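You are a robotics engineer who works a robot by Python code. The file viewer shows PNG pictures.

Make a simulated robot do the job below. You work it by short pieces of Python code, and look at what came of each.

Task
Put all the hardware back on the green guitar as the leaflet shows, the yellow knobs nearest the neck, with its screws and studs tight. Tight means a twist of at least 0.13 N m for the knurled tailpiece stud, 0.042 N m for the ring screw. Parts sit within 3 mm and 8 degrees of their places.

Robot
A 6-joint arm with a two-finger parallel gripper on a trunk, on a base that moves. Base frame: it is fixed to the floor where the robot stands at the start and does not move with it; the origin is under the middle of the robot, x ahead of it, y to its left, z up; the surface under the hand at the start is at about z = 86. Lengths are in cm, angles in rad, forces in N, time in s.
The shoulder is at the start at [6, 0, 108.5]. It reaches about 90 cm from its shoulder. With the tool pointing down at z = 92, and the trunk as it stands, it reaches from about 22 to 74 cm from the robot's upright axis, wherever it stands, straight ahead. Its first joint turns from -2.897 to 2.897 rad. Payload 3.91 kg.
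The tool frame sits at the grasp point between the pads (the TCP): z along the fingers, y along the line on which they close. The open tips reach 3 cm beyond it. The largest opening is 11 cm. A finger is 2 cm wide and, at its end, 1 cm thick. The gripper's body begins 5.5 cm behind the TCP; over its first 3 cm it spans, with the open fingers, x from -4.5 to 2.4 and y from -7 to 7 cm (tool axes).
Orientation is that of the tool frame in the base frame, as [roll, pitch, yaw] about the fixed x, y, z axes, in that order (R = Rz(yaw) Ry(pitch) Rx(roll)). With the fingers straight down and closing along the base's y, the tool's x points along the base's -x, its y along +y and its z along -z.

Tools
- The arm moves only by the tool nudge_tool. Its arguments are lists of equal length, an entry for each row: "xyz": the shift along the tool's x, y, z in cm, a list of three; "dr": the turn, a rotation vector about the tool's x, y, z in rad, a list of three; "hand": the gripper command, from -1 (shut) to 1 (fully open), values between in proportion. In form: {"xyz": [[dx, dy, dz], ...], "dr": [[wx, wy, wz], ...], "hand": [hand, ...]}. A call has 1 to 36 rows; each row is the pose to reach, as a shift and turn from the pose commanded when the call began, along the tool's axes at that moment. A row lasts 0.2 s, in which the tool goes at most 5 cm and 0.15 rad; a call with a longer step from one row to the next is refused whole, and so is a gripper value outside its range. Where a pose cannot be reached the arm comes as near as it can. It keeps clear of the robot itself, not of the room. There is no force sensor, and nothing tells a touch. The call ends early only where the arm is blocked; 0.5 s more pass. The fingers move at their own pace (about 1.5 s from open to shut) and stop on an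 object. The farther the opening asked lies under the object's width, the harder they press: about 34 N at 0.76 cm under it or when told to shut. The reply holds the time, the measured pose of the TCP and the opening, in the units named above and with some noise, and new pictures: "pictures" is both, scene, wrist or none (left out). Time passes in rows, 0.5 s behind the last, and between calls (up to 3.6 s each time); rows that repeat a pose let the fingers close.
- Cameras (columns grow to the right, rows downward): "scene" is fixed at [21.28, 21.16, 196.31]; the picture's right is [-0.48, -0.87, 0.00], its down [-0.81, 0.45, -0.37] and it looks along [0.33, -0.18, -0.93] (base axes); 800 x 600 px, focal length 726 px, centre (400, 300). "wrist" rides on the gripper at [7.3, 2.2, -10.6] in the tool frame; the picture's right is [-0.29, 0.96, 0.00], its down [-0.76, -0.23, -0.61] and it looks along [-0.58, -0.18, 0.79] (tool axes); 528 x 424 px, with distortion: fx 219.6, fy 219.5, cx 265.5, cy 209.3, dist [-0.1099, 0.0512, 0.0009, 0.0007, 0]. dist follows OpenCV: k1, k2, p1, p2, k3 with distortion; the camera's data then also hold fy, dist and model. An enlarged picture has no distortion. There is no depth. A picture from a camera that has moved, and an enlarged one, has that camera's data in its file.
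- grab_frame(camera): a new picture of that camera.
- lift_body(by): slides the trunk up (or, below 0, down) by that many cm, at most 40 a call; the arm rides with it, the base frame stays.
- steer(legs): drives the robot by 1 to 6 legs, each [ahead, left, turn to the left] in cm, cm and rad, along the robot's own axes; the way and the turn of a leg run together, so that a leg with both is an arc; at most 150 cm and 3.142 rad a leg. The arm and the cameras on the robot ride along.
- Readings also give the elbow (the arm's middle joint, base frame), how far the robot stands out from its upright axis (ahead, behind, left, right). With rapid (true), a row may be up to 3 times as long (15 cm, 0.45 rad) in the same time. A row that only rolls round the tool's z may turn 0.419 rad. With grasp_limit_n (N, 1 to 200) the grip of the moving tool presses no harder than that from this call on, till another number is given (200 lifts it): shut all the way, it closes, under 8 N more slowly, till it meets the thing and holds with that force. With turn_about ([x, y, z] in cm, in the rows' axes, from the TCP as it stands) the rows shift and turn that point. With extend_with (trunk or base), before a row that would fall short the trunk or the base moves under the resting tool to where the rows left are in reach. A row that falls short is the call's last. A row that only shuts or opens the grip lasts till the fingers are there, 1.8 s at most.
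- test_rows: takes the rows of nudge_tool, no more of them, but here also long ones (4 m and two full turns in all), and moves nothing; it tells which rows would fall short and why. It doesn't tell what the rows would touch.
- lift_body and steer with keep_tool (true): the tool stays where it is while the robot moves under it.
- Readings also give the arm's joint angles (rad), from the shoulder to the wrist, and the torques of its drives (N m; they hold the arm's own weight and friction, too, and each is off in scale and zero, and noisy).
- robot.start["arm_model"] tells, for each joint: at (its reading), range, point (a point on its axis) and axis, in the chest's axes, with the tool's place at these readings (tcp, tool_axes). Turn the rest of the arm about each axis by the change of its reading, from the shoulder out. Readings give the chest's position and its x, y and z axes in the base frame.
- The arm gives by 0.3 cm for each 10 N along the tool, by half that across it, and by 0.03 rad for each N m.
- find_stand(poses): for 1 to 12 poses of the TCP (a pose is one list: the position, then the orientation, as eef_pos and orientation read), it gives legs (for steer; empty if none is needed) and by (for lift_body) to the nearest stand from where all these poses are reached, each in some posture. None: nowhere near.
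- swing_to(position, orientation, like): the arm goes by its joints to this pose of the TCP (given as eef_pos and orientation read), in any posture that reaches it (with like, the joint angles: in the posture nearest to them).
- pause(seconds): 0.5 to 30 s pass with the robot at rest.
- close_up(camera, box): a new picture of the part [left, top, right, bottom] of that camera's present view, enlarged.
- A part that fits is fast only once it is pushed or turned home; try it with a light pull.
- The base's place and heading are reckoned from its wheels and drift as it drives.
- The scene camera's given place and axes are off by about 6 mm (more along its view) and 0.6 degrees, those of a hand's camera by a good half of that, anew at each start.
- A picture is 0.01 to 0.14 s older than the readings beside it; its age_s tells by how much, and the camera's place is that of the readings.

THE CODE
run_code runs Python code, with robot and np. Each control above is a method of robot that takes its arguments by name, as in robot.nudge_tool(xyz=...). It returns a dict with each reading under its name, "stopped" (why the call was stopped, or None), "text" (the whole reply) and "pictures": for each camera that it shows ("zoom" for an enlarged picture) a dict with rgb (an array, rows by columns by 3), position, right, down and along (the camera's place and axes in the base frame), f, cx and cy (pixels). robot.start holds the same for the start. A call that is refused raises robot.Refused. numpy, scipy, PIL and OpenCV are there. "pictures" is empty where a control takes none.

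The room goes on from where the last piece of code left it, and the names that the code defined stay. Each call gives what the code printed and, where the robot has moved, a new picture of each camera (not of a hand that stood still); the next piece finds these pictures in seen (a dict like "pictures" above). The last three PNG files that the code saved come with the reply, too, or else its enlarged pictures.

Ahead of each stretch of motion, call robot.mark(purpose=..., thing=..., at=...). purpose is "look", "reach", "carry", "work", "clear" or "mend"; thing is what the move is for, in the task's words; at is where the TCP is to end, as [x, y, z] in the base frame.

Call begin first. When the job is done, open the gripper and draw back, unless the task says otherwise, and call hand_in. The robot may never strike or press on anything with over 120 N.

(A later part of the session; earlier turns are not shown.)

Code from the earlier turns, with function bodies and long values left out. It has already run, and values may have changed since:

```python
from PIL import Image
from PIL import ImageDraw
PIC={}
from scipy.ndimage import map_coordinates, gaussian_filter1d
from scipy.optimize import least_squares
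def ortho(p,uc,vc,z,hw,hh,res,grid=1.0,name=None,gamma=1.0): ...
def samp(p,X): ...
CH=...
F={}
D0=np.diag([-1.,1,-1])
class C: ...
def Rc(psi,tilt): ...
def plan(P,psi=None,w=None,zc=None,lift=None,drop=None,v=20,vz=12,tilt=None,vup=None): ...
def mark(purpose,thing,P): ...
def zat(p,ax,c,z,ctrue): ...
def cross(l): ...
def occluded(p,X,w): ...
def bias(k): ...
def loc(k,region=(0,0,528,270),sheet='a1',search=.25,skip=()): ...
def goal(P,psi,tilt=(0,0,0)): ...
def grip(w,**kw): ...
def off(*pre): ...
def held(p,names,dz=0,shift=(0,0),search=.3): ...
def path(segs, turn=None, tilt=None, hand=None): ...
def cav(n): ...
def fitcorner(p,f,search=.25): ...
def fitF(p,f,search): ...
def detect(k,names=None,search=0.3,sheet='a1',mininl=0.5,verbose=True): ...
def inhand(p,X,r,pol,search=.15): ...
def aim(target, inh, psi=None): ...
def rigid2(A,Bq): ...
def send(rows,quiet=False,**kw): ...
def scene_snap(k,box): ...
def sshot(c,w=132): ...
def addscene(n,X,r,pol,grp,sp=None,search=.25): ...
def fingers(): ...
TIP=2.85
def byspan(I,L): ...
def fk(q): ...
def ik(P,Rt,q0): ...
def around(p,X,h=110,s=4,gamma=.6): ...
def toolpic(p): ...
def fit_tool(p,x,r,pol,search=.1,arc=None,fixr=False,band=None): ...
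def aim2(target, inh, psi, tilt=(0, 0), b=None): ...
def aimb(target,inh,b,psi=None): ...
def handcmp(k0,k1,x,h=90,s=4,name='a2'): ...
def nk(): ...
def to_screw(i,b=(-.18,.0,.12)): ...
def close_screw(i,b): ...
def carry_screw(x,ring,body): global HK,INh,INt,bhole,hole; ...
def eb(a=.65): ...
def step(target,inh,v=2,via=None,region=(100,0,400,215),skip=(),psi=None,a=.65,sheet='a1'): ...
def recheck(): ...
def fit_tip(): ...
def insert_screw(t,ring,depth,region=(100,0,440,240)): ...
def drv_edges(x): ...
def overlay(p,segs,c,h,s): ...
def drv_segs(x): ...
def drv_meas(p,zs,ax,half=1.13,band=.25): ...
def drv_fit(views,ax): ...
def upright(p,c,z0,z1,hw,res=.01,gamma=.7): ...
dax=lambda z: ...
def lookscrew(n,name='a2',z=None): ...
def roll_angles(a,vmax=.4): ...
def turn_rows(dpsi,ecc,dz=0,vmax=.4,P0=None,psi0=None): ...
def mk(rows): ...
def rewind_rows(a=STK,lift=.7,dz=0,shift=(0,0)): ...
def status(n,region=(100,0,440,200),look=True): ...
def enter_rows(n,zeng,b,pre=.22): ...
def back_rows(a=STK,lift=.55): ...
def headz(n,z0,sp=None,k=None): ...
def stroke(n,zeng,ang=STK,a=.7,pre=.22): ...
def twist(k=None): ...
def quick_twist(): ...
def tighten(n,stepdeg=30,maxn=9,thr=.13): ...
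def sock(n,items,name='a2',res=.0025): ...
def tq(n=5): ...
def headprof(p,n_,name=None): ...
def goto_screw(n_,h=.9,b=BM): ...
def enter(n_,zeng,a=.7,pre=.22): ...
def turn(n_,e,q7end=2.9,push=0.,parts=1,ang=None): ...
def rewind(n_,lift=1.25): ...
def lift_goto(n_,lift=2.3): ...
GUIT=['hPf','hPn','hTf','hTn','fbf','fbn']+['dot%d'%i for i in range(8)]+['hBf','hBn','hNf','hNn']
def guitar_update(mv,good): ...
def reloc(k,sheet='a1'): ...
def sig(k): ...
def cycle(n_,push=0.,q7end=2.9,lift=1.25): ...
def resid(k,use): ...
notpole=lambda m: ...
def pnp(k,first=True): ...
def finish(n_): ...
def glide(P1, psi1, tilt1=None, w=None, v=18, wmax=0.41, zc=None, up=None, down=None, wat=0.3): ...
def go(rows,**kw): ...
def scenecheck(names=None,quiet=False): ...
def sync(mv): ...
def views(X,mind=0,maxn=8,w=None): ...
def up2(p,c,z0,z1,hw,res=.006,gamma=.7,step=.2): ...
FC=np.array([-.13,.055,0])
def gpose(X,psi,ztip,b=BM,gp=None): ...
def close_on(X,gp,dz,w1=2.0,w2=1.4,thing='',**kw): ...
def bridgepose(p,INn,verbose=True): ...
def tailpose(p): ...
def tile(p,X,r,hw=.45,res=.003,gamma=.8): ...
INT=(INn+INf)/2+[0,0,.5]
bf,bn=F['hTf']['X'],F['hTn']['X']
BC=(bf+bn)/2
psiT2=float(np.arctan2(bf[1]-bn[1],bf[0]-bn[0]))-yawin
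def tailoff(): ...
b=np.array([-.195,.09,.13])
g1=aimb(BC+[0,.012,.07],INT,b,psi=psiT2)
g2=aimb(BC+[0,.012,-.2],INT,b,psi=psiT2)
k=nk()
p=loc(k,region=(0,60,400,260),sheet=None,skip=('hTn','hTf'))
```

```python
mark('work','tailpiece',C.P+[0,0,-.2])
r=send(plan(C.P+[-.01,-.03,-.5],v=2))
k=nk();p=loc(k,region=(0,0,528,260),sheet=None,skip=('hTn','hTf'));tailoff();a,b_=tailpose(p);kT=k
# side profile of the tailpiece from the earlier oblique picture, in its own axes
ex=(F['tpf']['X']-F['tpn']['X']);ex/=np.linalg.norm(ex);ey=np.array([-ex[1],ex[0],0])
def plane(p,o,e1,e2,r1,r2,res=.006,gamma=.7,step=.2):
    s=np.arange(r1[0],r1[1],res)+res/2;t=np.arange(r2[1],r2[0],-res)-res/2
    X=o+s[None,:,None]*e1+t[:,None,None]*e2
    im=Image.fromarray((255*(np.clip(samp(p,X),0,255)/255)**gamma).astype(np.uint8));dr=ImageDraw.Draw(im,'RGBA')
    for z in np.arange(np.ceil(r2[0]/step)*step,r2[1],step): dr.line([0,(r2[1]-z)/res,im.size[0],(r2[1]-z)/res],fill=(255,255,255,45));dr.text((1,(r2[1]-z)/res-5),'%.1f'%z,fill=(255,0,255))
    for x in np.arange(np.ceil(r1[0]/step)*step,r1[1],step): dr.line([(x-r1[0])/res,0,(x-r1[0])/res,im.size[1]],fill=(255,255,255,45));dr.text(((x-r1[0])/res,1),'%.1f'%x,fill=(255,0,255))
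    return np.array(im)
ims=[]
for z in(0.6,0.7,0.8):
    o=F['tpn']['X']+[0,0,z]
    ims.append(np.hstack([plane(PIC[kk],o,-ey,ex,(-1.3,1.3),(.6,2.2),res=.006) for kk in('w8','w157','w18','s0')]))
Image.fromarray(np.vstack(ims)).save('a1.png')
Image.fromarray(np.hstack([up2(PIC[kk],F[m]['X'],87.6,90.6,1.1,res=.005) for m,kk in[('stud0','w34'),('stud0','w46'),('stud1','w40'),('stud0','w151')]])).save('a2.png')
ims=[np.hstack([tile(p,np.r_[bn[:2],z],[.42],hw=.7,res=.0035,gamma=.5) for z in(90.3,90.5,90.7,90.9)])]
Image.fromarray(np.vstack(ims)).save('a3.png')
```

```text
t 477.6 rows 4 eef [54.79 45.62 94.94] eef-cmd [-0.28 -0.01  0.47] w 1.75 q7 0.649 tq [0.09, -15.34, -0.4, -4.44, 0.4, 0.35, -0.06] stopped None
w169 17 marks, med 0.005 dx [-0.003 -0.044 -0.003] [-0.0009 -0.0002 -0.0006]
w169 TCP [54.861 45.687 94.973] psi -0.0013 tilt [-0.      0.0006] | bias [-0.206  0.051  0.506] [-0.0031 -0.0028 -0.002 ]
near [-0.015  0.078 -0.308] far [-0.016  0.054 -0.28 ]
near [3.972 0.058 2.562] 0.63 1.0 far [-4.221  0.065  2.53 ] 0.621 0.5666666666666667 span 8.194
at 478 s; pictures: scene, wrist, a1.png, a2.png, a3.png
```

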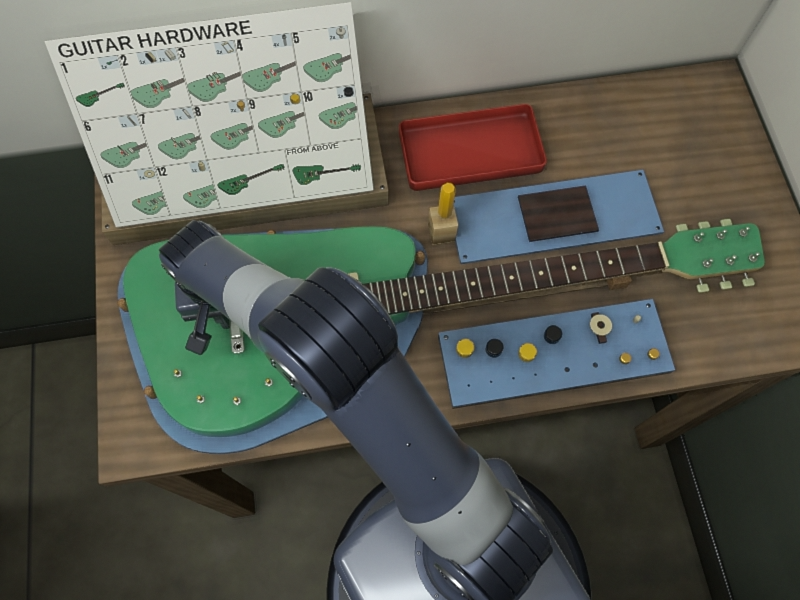

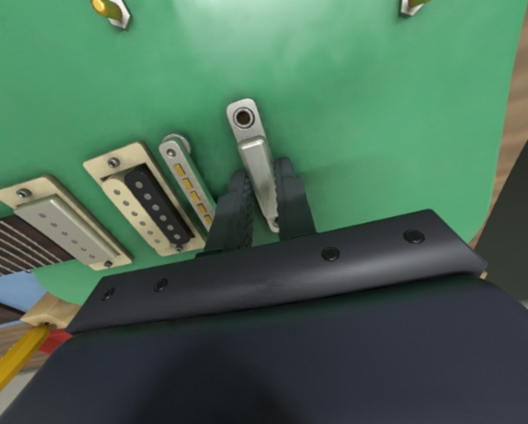

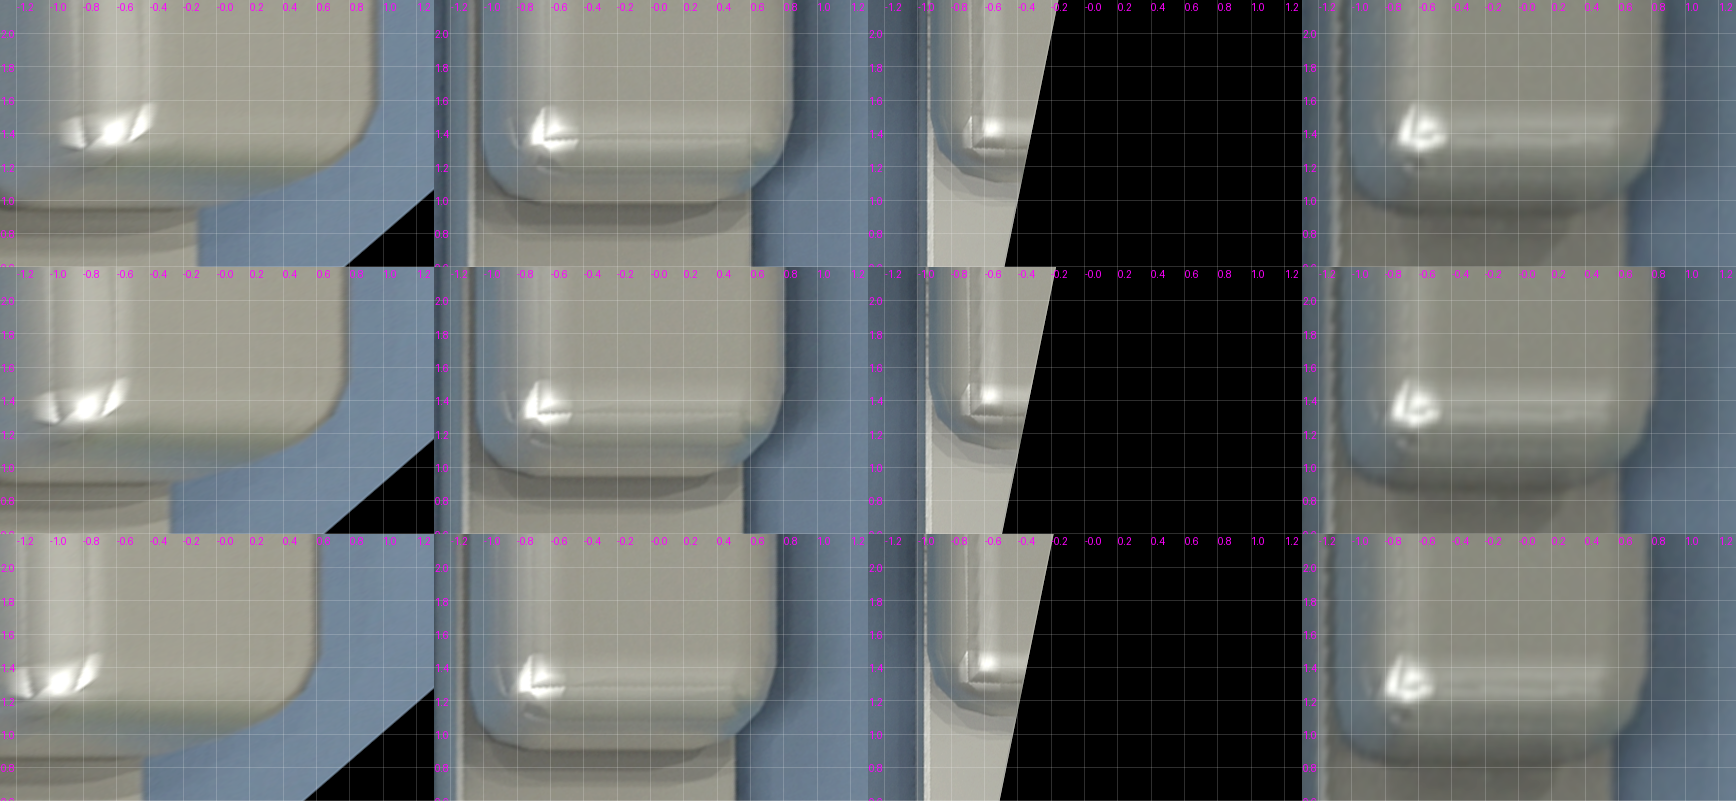

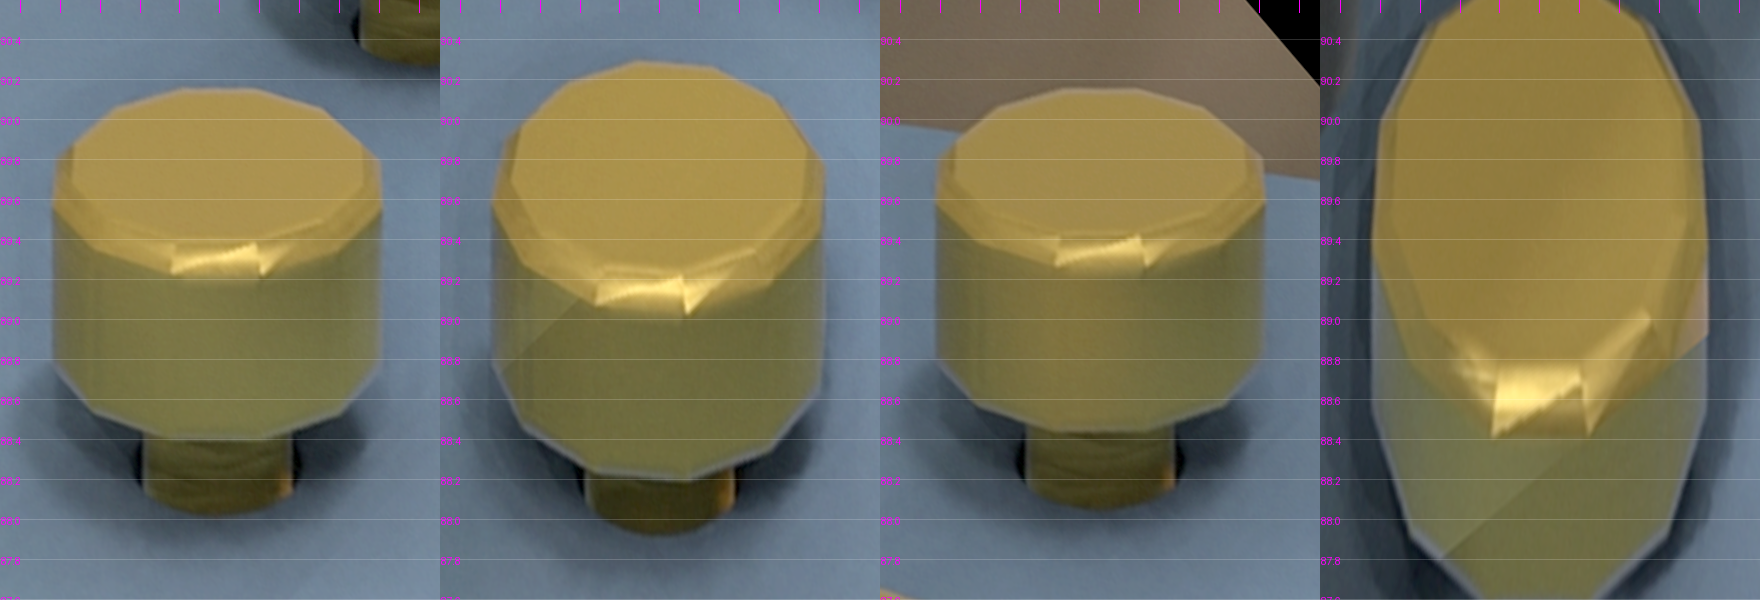

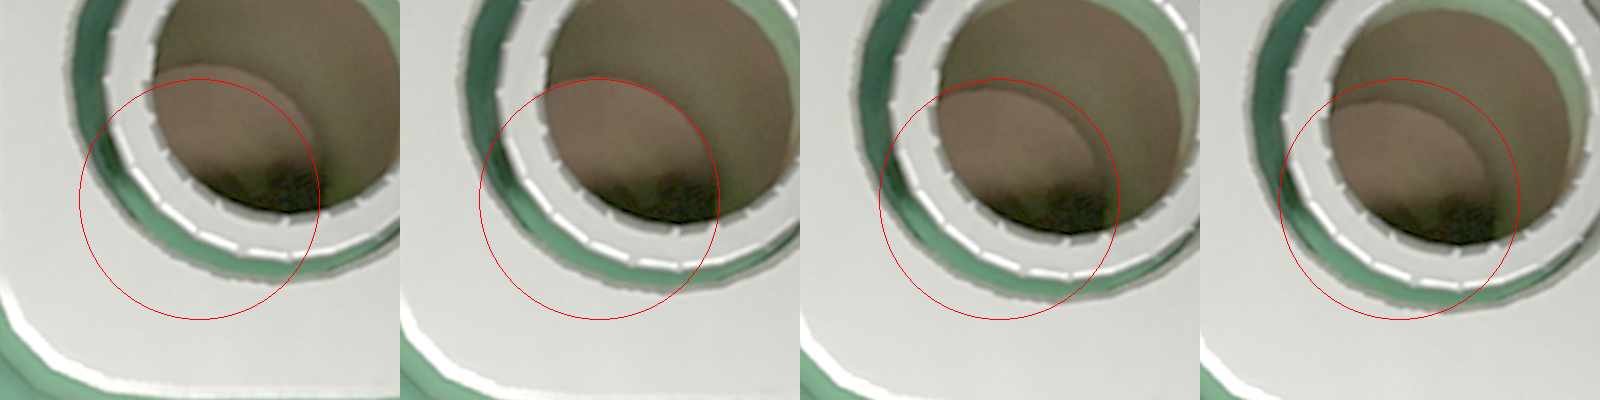

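```python
def poly(p,c,R,N=12,pol='y',band=.07,arc=None):
    th=np.linspace(0,2*np.pi,240,endpoint=False) if arc is None else np.radians(np.linspace(arc[0],arc[1],240))
    c=np.array(c,float);rs=R+np.linspace(-band,band,57)
    X=np.stack(np.broadcast_arrays(c[0]+np.cos(th)[:,None]*rs,c[1]+np.sin(th)[:,None]*rs,c[2]),-1)
    s=samp(p,X)@CH[pol];g=-gaussian_filter1d(s,2.,axis=1,order=1,mode='nearest');j=g[:,2:-2].argmax(1)+2
    pts=c[:2]+rs[j][:,None]*np.stack([np.cos(th),np.sin(th)],1)
    def f(x):
        d=pts-x[:2];a=(np.arctan2(d[:,1],d[:,0])-x[3]+np.pi/N)%(2*np.pi/N)-np.pi/N
        return np.linalg.norm(d,axis=1)*np.cos(a)-x[2]
    best=min((least_squares(f,[c[0],c[1],R,a],loss='cauchy',f_scale=.005) for a in np.linspace(0,2*np.pi/N,6,endpoint=False)),key=lambda r:r.cost)
    x=best.x;return dict(c=np.r_[x[:2],c[2]],apo=x[2],flat=float((np.degrees(x[3])+180/N)%(360/N)-180/N),inl=float((np.abs(f(x))<.01).mean()))
tl=[]
for m in('stud0','stud1'):
    for kk in('w151','w143','s0'):
        X=F[m]['X'].copy();X[2]=89.67
        q=poly(PIC[kk],X,.83);print(m,kk,{a:np.round(b,3) for a,b in q.items()});tl.append(tile(PIC[kk],X,[.82],hw=1.1,res=.008))
Image.fromarray(np.hstack(tl)).save('a1.png')
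print(CH)
```

```text
stud0 w151 {'c': array([ 40.416, -12.384,  89.67 ]), 'apo': np.float64(0.818), 'flat': np.float64(-14.459), 'inl': np.float64(0.592)}
stud0 w143 {'c': array([ 40.417, -12.384,  89.67 ]), 'apo': np.float64(0.817), 'flat': np.float64(14.229), 'inl': np.float64(0.7)}
stud0 s0 {'c': array([ 40.421, -12.389,  89.67 ]), 'apo': np.float64(0.812), 'flat': np.float64(-14.54), 'inl': np.float64(0.492)}
stud1 w151 {'c': array([ 40.433, -16.885,  89.67 ]), 'apo': np.float64(0.818), 'flat': np.float64(14.579), 'inl': np.float64(0.725)}
stud1 w143 {'c': array([ 40.425, -16.877,  89.67 ]), 'apo': np.float64(0.822), 'flat': np.float64(14.546), 'inl': np.float64(0.55)}
stud1 s0 {'c': array([ 40.431, -16.872,  89.67 ]), 'apo': np.float64(0.814), 'flat': np.float64(13.747), 'inl': np.float64(0.542)}
{'l': array([0.33, 0.34, 0.33]), 'd': array([-0.33, -0.34, -0.33]), 'y': array([ 0.5,  0.5, -1. ]), 'r': array([ 1.,  0., -1.]), 'ng': array([ 1., -1.,  0.]), 'dg': array([ 0., -1.,  0.]), 'bg': array([ 0., -1.,  1.])}
at 478 s; pictures: a1.png
```

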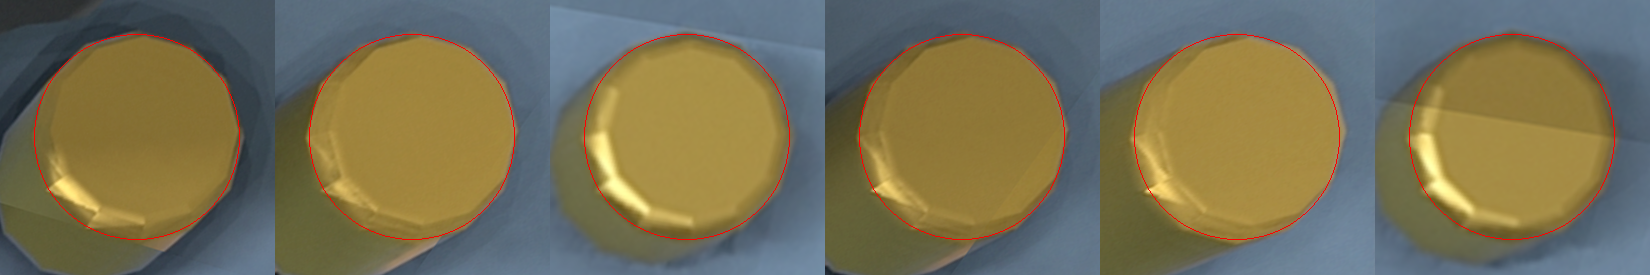

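```python
mark('clear','tailpiece',C.P+[0,0,3])
rows=plan(C.P+[0,-.05,.32],v=3);rows+=[(rows[-1][0],C.psi,C.tilt.copy(),2.7)]
r=send(rows)
F['ph1']=dict(X=np.array([40.412,-7.895,88.284]),r=.422,pol='d',grp='nmat',on=True)
GS=np.array([FC[0]+.63,.058,TIP]);psiS=np.radians(15)
X=np.array([40.417,-12.384,89.77])
Pg=gpose(X,psiS,89.2,b=(-.15,.1,.17),gp=GS)
mark('reach','tailpiece stud',Pg)
rows=path([(np.r_[C.P[:2],97.8],8,.5),(np.r_[Pg[:2],97.],23,3.5),(Pg,8,0)],turn=(psiS,1,1),tilt=np.array([.002,.001,0]))
r=go(rows)
k=nk();p=loc(k,region=(60,0,480,250))
print((C.Pt+C.Rt@GS-X).round(3));print(poly(p,X-[0,0,.1],.83))
sp=sshot(np.array([55,45,92.5]));ortho(sp,55,44,92.42,5,6,.012,name='a3',gamma=.8);
ortho(p,42,-12,89.67,7,5,.012,name='a2',gamma=.7);
mv=scenecheck([m for m in GUIT if F[m]['on'] and 'sg' not in F[m]]+['yk0','yk5','nq0','nq5'])
```

```text
t 478.7 rows 4 eef [54.88 45.58 94.95] eef-cmd [-0.19 -0.01  0.16] w 2.73 q7 0.649 tq [0.04, -18.07, -0.48, -5.86, 0.04, 0.12, 0.06] stopped None
t 484.2 rows 22 eef [ 40.98 -12.36  91.96] eef-cmd [-0.08  0.05  0.08] w 2.73 q7 -1.124 tq [0.49, -13.94, -0.44, -4.41, -0.02, -0.08, -0.01] stopped None
w170 5 marks, med 0.003 dx [-0.028 -0.024 -0.127] [-0.0009  0.0007 -0.0013]
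w170 TCP [ 40.986 -12.217  92.052] psi 0.2632 tilt [ 0.0025 -0.0026] | bias [-0.079  0.193  0.172] [ 0.0005 -0.0036  0.0014]
[ 0.079  0.1   -0.569]
{'c': array([ 40.41318675, -12.39135763,  89.67      ]), 'apo': np.float64(0.8170063349110603), 'flat': -14.389104776113918, 'inl': 0.7875}
hTf [59.09 45.7  92.22] moved [ 0.003 -0.003] r 0.550 inl 0.89
hTn [50.91 45.67 92.22] moved [0.002 0.001] r 0.549 inl 0.99
dot0 [55.11 19.56 92.63] moved [ 0.001 -0.001] r 0.301 inl 1.00
dot1 [55.12 16.93 92.63] moved [0.001 0.   ] r 0.300 inl 1.00
dot2 [55.13 13.96 92.63] moved [ 0.002 -0.001] r 0.300 inl 1.00
dot3 [55.15  8.83 92.63] moved [ 0.    -0.001] r 0.301 inl 1.00
dot4 [55.17  2.72 92.63] moved [0.004 0.   ] r 0.298 inl 1.00
dot5 [55.19 -1.98 92.63] moved [0.002 0.001] r 0.301 inl 1.00
dot6 [55.21 -7.25 92.63] moved [0. 0.] r 0.301 inl 1.00
dot7 [ 55.23 -13.17  92.63] moved [0.    0.001] r 0.302 inl 1.00
yk0 [52.6  37.66 93.16] moved [-0.002 -0.002] r 0.229 inl 1.00
yk5 [57.59 37.68 93.16] moved [-0.001 -0.001] r 0.232 inl 1.00
nq0 [52.62 28.67 93.16] moved [0.001 0.002] r 0.238 inl 0.82
nq5 [57.61 28.71 93.16] moved [-0.001  0.001] r 0.237 inl 0.80
at 484 s; pictures: scene, wrist, a1.png, a3.png, a2.png
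```

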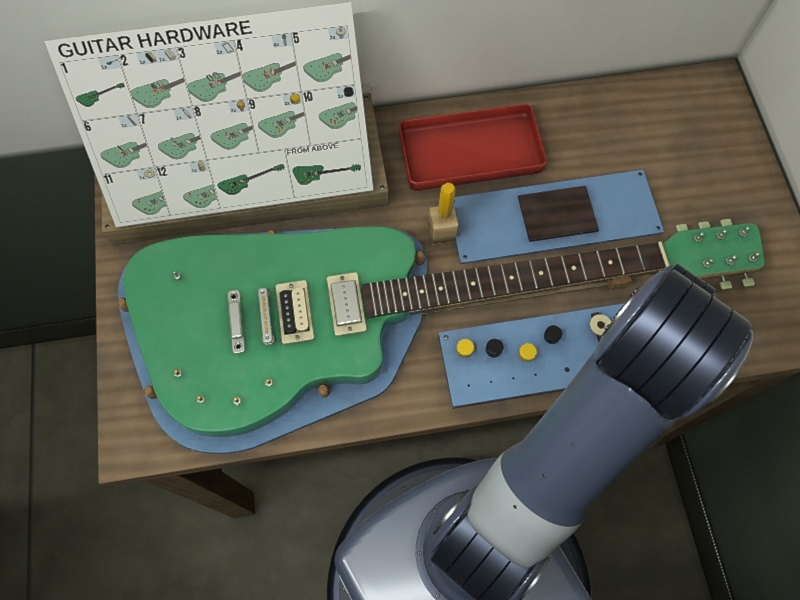

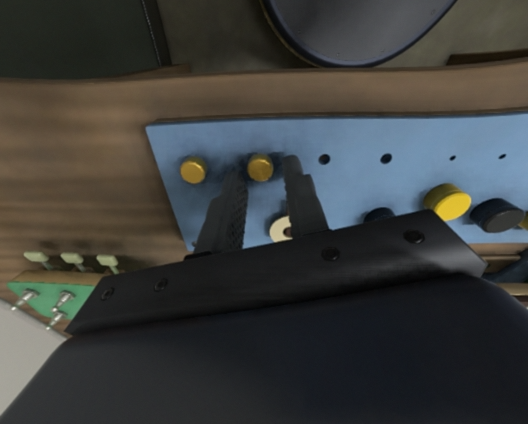

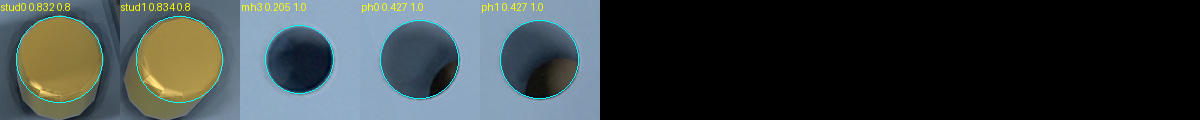

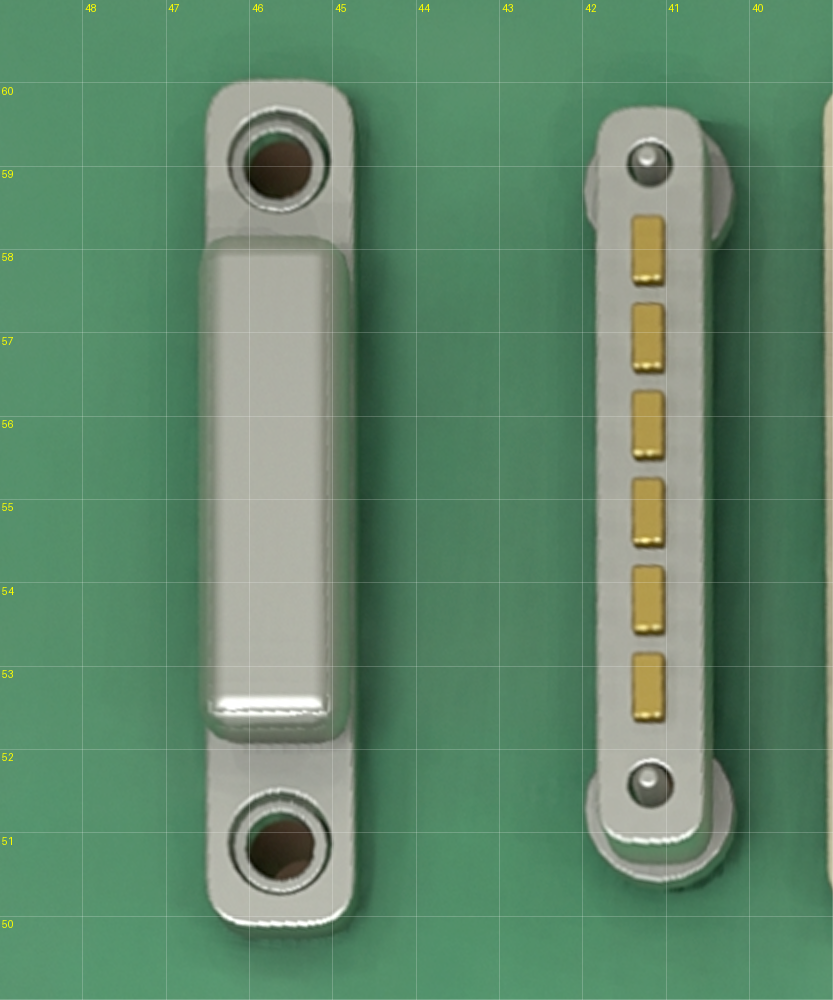

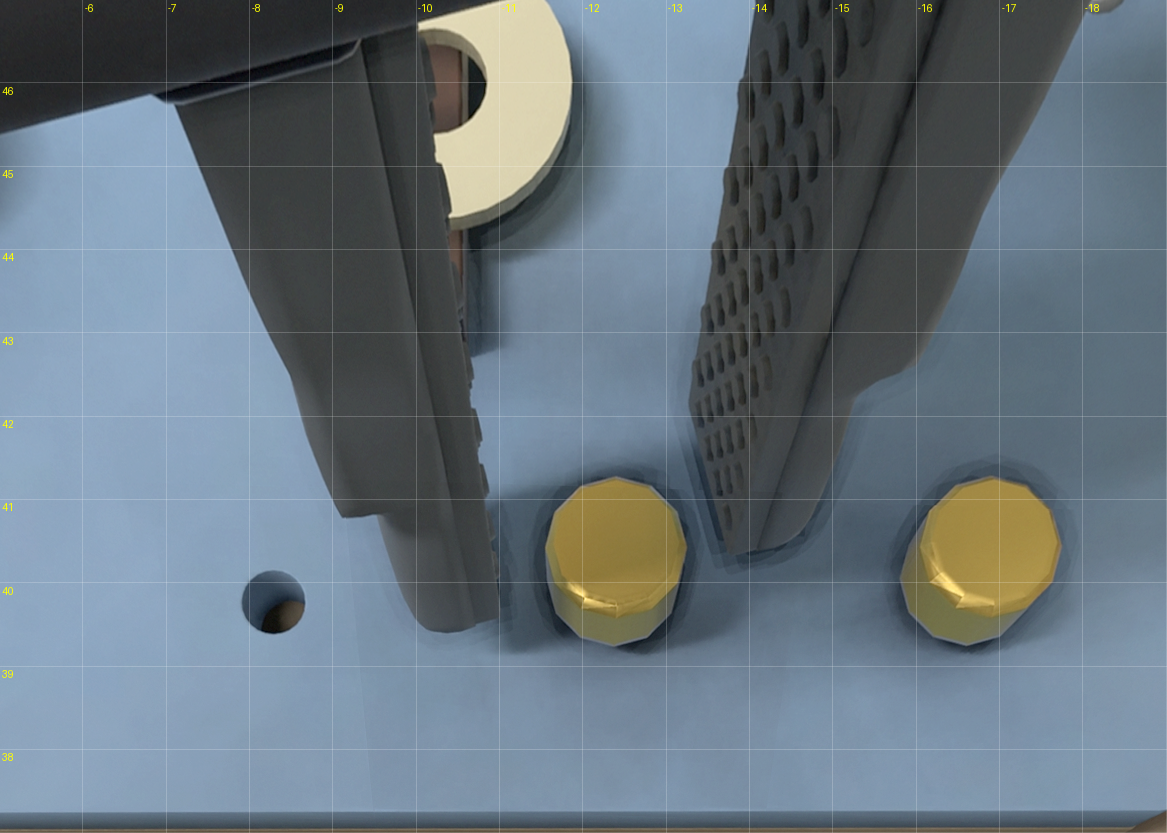

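```python
GS=np.array([FC[0]+.6,.058,TIP])
r=close_on(X,GS,-.6,2.5,2.1,thing='tailpiece stud')
F['stud0']['on']=False
kg=nk();p=loc(kg,region=(60,0,480,250),sheet=None)
print((C.Pt+C.Rt@GS-X).round(3))
INH=C.Rt.T@(X-[0,0,.1]-C.Pt);print(INH)
def studhand(p,x=None):
    x=INH if x is None else x
    q=poly(toolpic(p),D0@x,.83,band=.09);c=D0@q['c'];print('   head in hand',c.round(3),'apo %.3f flat %.1f inl %.2f'%(q['apo'],q['flat'],q['inl']));return c,q
INH,q=studhand(p)
Image.fromarray(tile(toolpic(p),D0@INH,[.83],hw=2,res=.005,gamma=.7)).save('a2.png')
```

```text
t 485.3 rows 3 eef [ 40.91 -12.57  92.08] eef-cmd [-0.05 -0.05  0.23] w 1.56 q7 -1.131 tq [0.34, -15.02, -0.36, -4.77, -0.03, -0.07, 0.01] stopped None
w171 4 marks, med 0.002 dx [-0.054  0.041 -0.099] [-0.0003  0.0006 -0.0013]
w171 TCP [ 40.927 -12.41   92.038] psi 0.2634 tilt [ 0.0042 -0.0023] | bias [-0.03   0.108  0.188] [ 0.0022 -0.0033  0.0016]
[ 0.048 -0.081 -0.584]
[0.49382839 0.14971526 2.36650452]
   head in hand [0.47  0.068 2.367] apo 0.815 flat -0.8 inl 0.53
at 485 s; pictures: scene, wrist, a2.png
```

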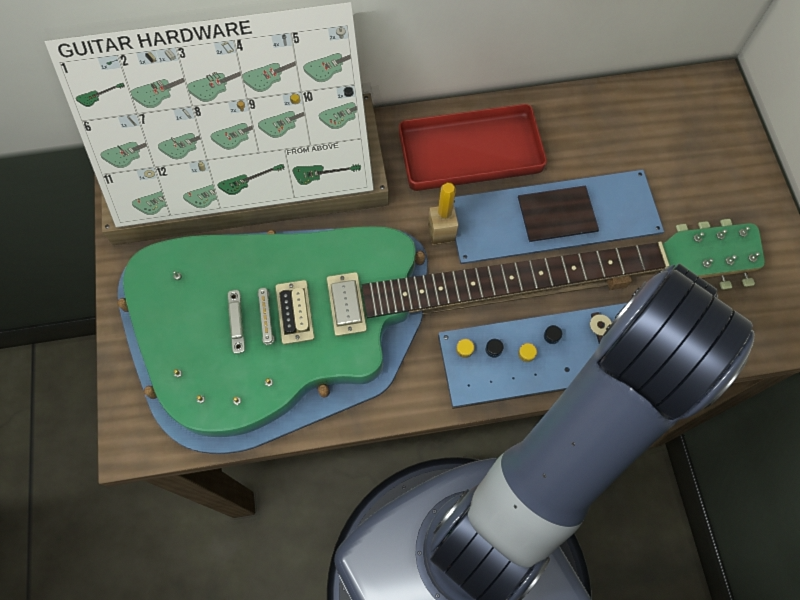

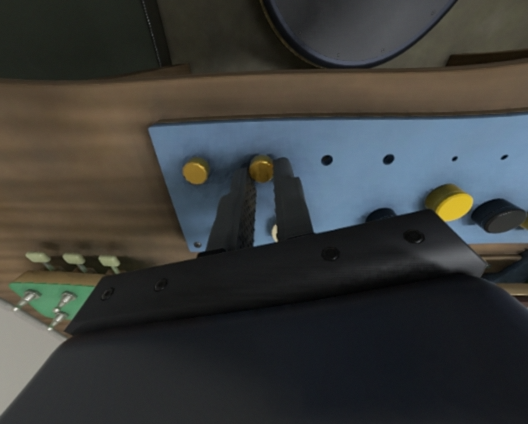

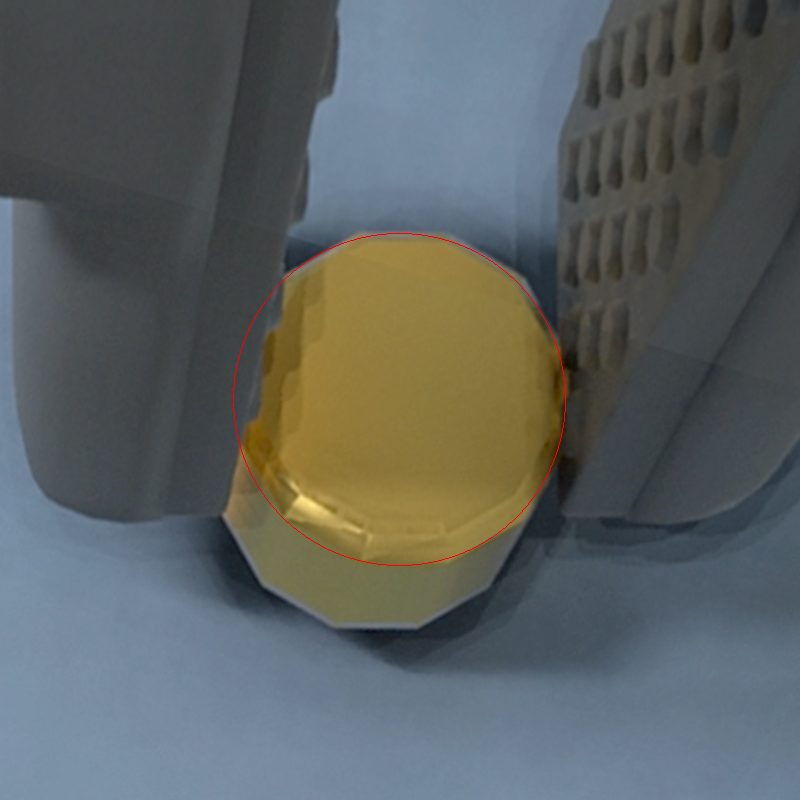

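```python
H=F['hTf']['X'];psi0=np.radians(36)
P1=np.r_[H[:2],97.8]-Rc(psi0,[0,0,0])@INH*[1,1,0]-np.array([-.16,.07,.15])
rows=path([(C.P+[0,0,2.2],6,.3),(np.r_[C.P[:2],99.4],12,2.5),(np.r_[P1[:2],99.4],23,.5),(P1,6,0)],turn=(psi0,2,2))
mark('carry','tailpiece stud',P1)
r=go(rows)
k=nk();p=loc(k,region=(0,0,480,260),skip=('hTf',))
c,q=studhand(p);print((C.Pt+C.Rt@INH-H).round(3))
tp=toolpic(p)
Image.fromarray(np.hstack([tile(tp,D0@np.array([INH[0],INH[1],z]),[.375],hw=.8,res=.004,gamma=.7) for z in(4.4,4.6,4.8,5.0)])).save('a2.png')
handcmp(kg,k,INH+[0,0,1.2],h=130,s=3,name='a3')
```

```text
t 491.3 rows 24 eef [59.5  45.8  97.82] eef-cmd [-0.17 -0.05  0.17] w 1.56 q7 -0.026 tq [0.43, -19.91, -0.22, -6.46, 0.04, 0.12, -0.01] stopped None
w172 11 marks, med 0.004 dx [ 0.017 -0.084 -0.058] [-0.001   0.      0.0005]
w172 TCP [59.525 45.939 97.74 ] psi 0.6268 tilt [ 0.002  -0.0017] | bias [-0.149  0.088  0.09 ] [-0.     -0.0027 -0.0015]
   head in hand [0.468 0.063 2.367] apo 0.823 flat 0.3 inl 0.43
[0.015 0.023 3.151]
at 491 s; pictures: scene, wrist, a1.png, a2.png, a3.png
```

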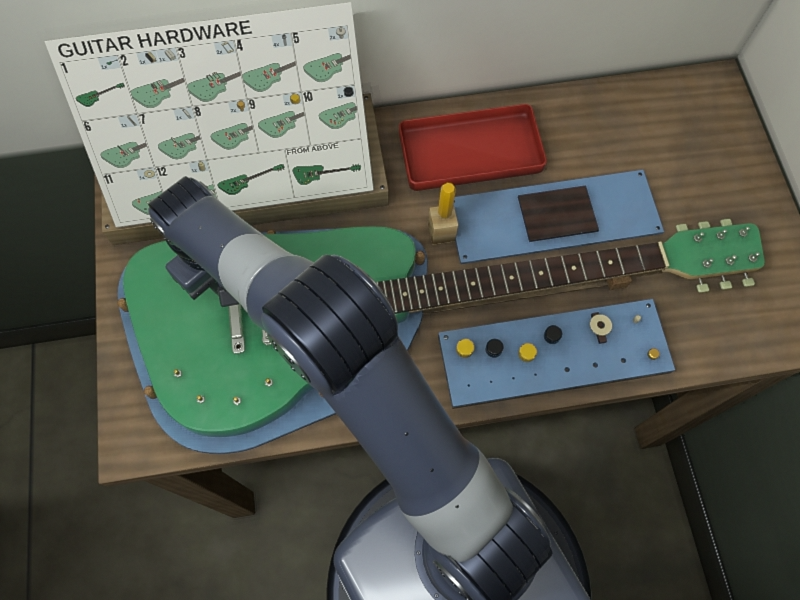

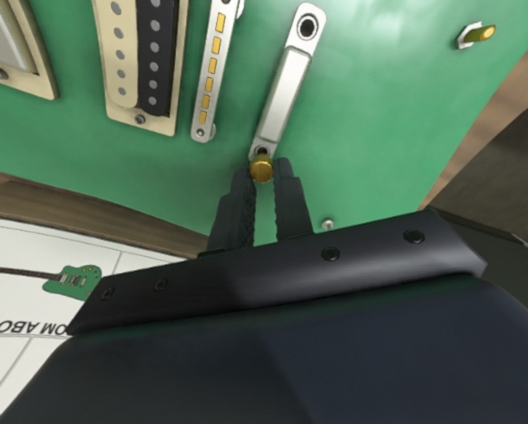

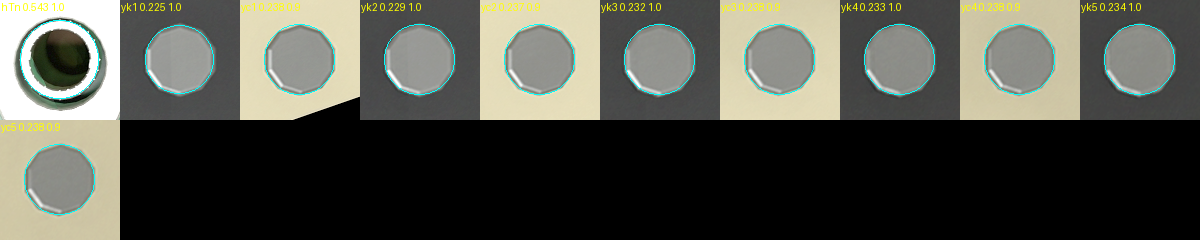

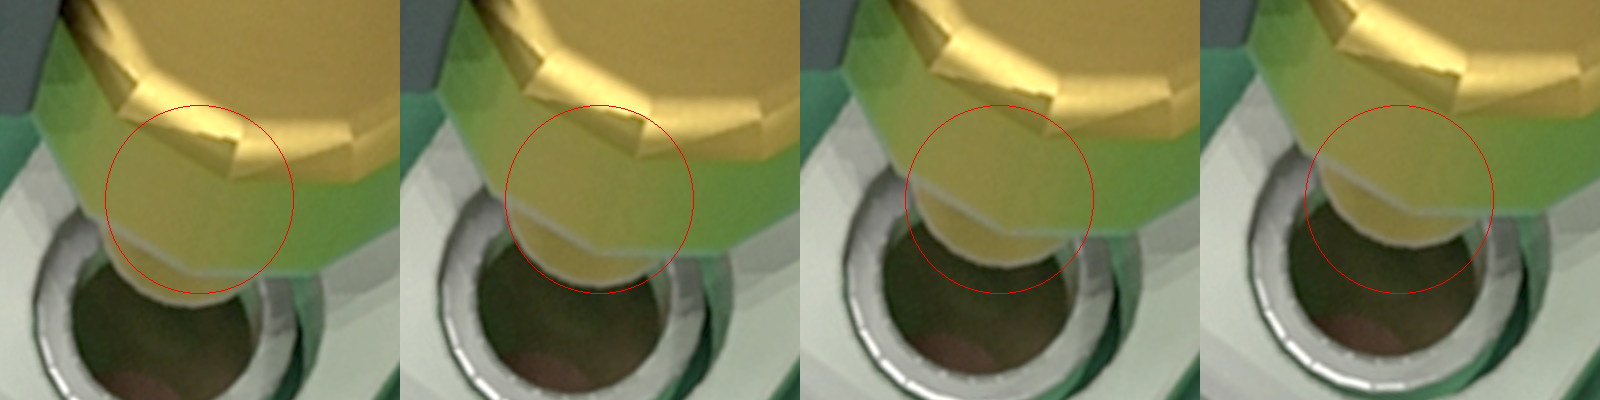

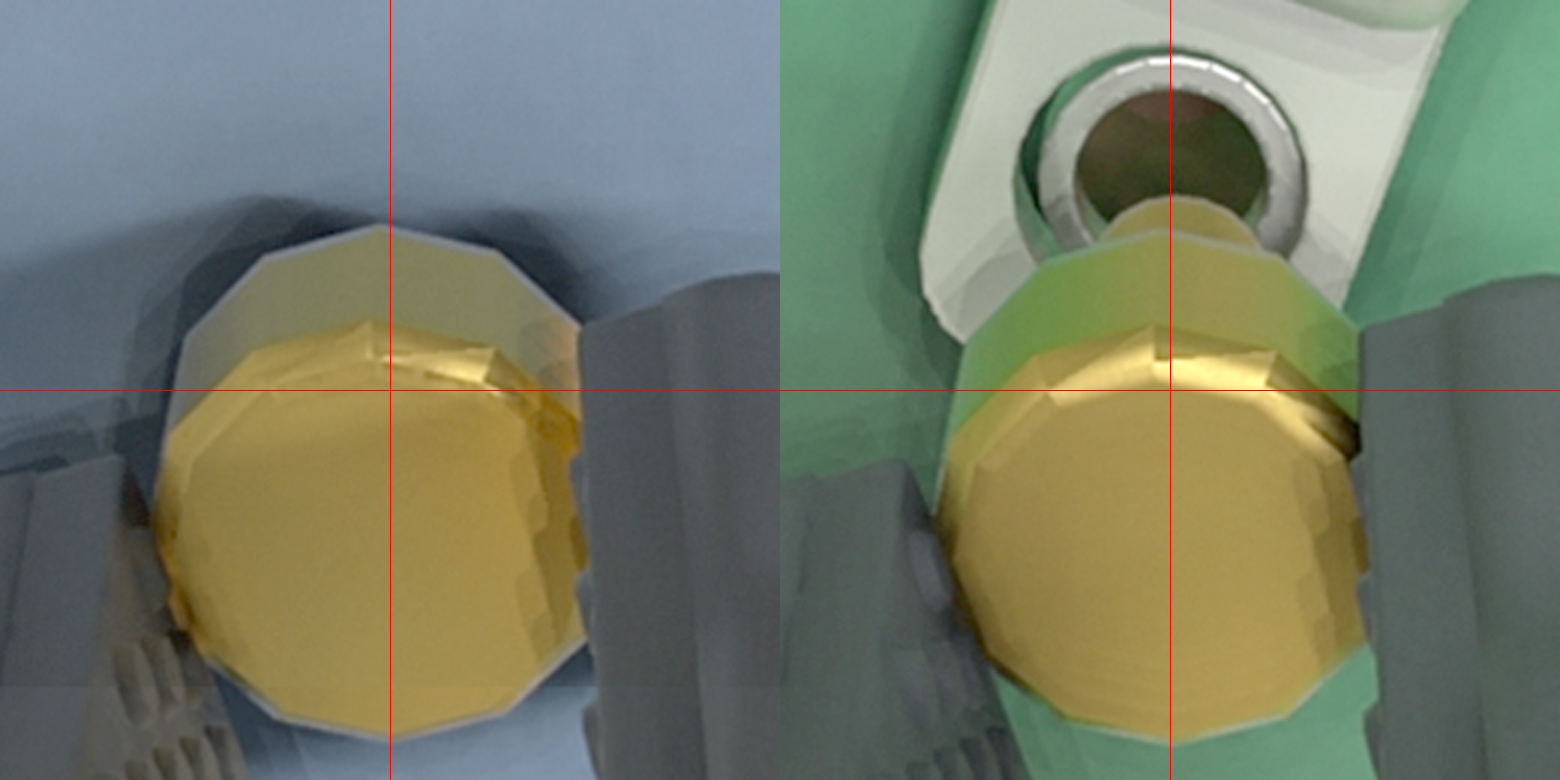

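```python
INS=np.array([INH[0],.063,4.7]);RS=(0,0,480,240)
k,e=step(H+[0,0,.2],INS,v=3,region=RS,sheet=None,skip=('hTf',),a=.8)
if np.hypot(*e[:2])<.15:
    k,e=step(H+[0,0,-.55],INS,v=2,via=H+[0,0,.12],region=RS,sheet=None,skip=('hTf',),a=.8)
studhand(PIC[k]);handcmp(kg,k,INH+[0,0,1.2],h=130,s=3,name='a3')
```

```text
t 492.1 rows 3 eef [59.53 45.82 97.25] eef-cmd [-0.12  0.01  0.21] w 1.56 q7 -0.026 tq [-0.16, -19.91, -0.45, -6.25, -0.1, -0.05, 0.08] stopped None
w173 11 marks, med 0.004 dx [ 0.072 -0.127 -0.108] [-0.0013 -0.0001 -0.0006]
w173 TCP [59.534 45.812 97.265] psi 0.6271 tilt [ 0.0034 -0.0021] | bias [-0.113 -0.001  0.223] [ 0.0014 -0.0031 -0.0013]
   off target [ 0.033 -0.097  0.143]
t 493.3 rows 5 eef [59.44 46.01 96.37] eef-cmd [-0.18  0.13  0.18] w 1.56 q7 -0.024 tq [-0.6, -20.19, -0.46, -5.31, 0.13, 0.08, 0.06] stopped None
w174 10 marks, med 0.005 dx [ 0.018 -0.156  0.034] [-0.0018 -0.0002 -0.0012]
w174 TCP [59.494 45.938 96.429] psi 0.6270 tilt [ 0.0024 -0.004 ] | bias [-0.123  0.062  0.243] [ 0.0004 -0.005  -0.0013]
   off target [0.002 0.025 0.056]
   head in hand [0.47  0.064 2.367] apo 0.822 flat 1.1 inl 0.45
at 493 s; pictures: scene, wrist, a3.png
```

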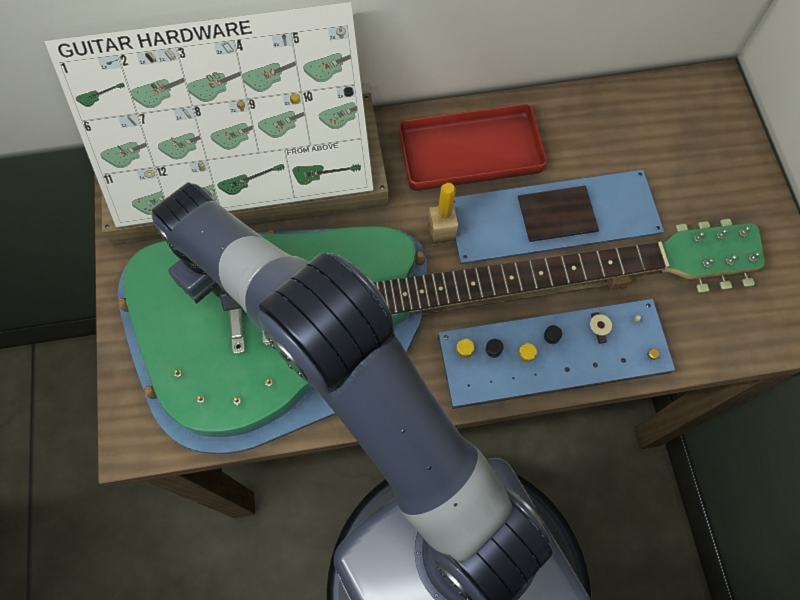

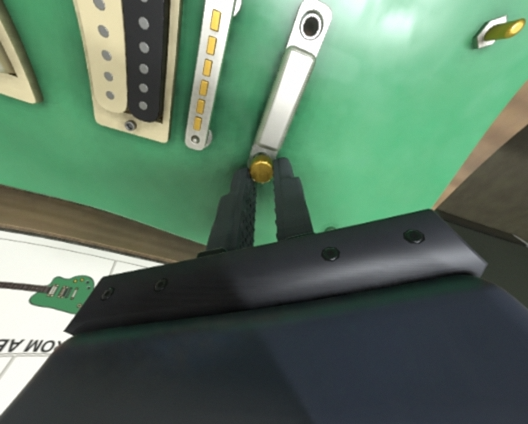

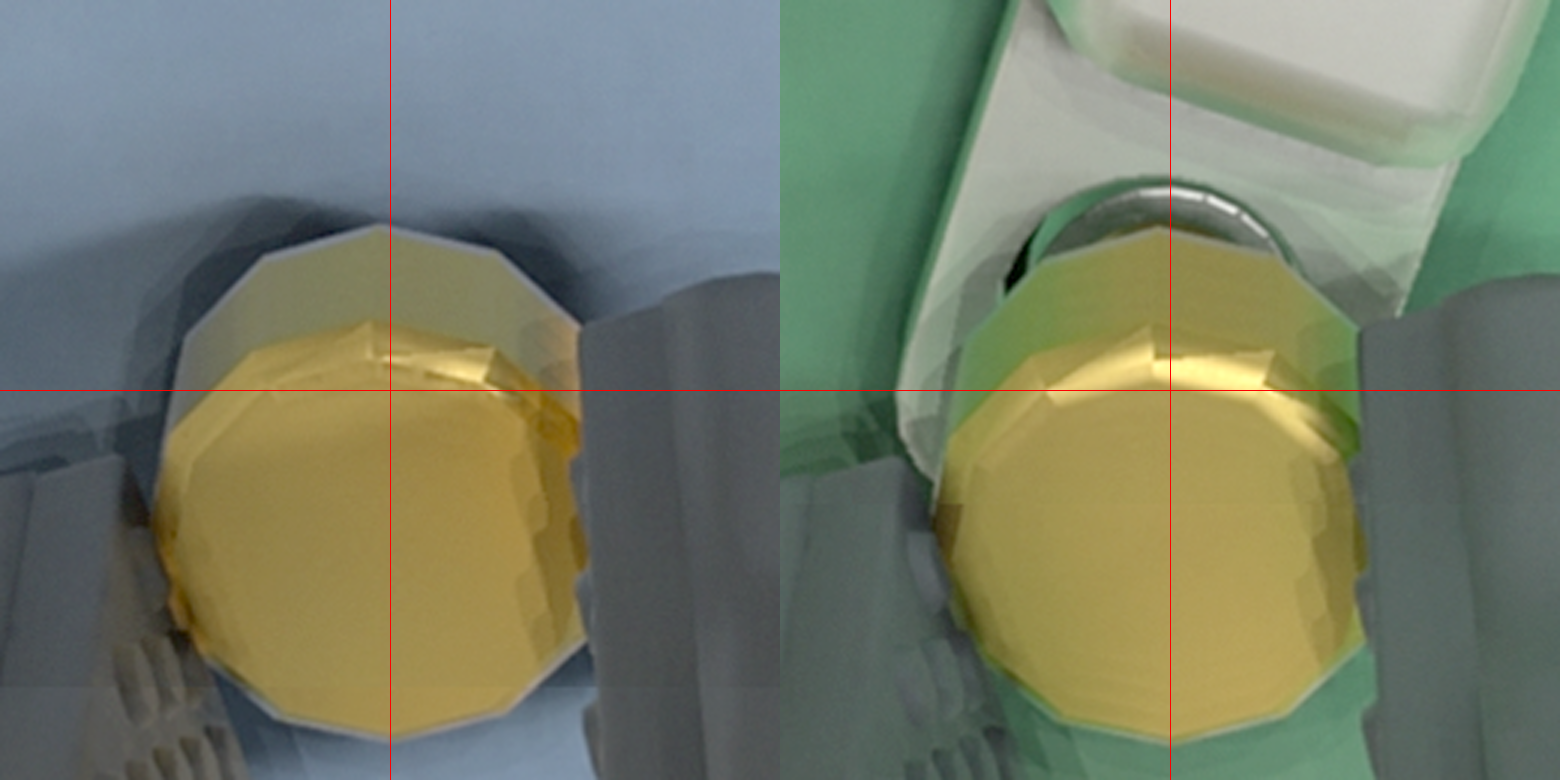

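```python
mark('carry','tailpiece stud',C.P+[0,0,-.6])
r=send(plan(C.P+[0,-.01,-.75],v=2))
def sstat(H,region=RS,skip=('hTf','hTn'),name='a3',hand=True):
    k=nk();p=loc(k,region=region,sheet=None,skip=skip)
    if hand:
        c,q=studhand(p);X=C.Pt+C.Rt@INH;print('   head off axis',(X-H)[:2].round(3),'gap under head %.3f'%(X[2]-.79-92.42))
    return k,p
k,p=sstat(H);handcmp(kg,k,INH+[0,0,1.2],h=150,s=3,name='a3')
```

```text
t 494.2 rows 4 eef [59.55 45.93 95.94] eef-cmd [-0.06  0.06  0.5 ] w 1.56 q7 -0.023 tq [-0.59, -15.35, -0.31, -3.62, 0.37, 0.19, 0.06] stopped None
w175 10 marks, med 0.006 dx [ 0.125 -0.145 -0.011] [-0.0014 -0.0004 -0.0018]
w175 TCP [59.495 45.944 96.047] psi 0.6277 tilt [ 0.0025 -0.0058] | bias [-0.123  0.077  0.611] [ 0.0005 -0.0068 -0.0006]
   head in hand [0.432 0.054 2.367] apo 0.785 flat 1.8 inl 0.47
   head off axis [-0.005  0.029] gap under head 0.467
at 494 s; pictures: scene, wrist, a3.png
```

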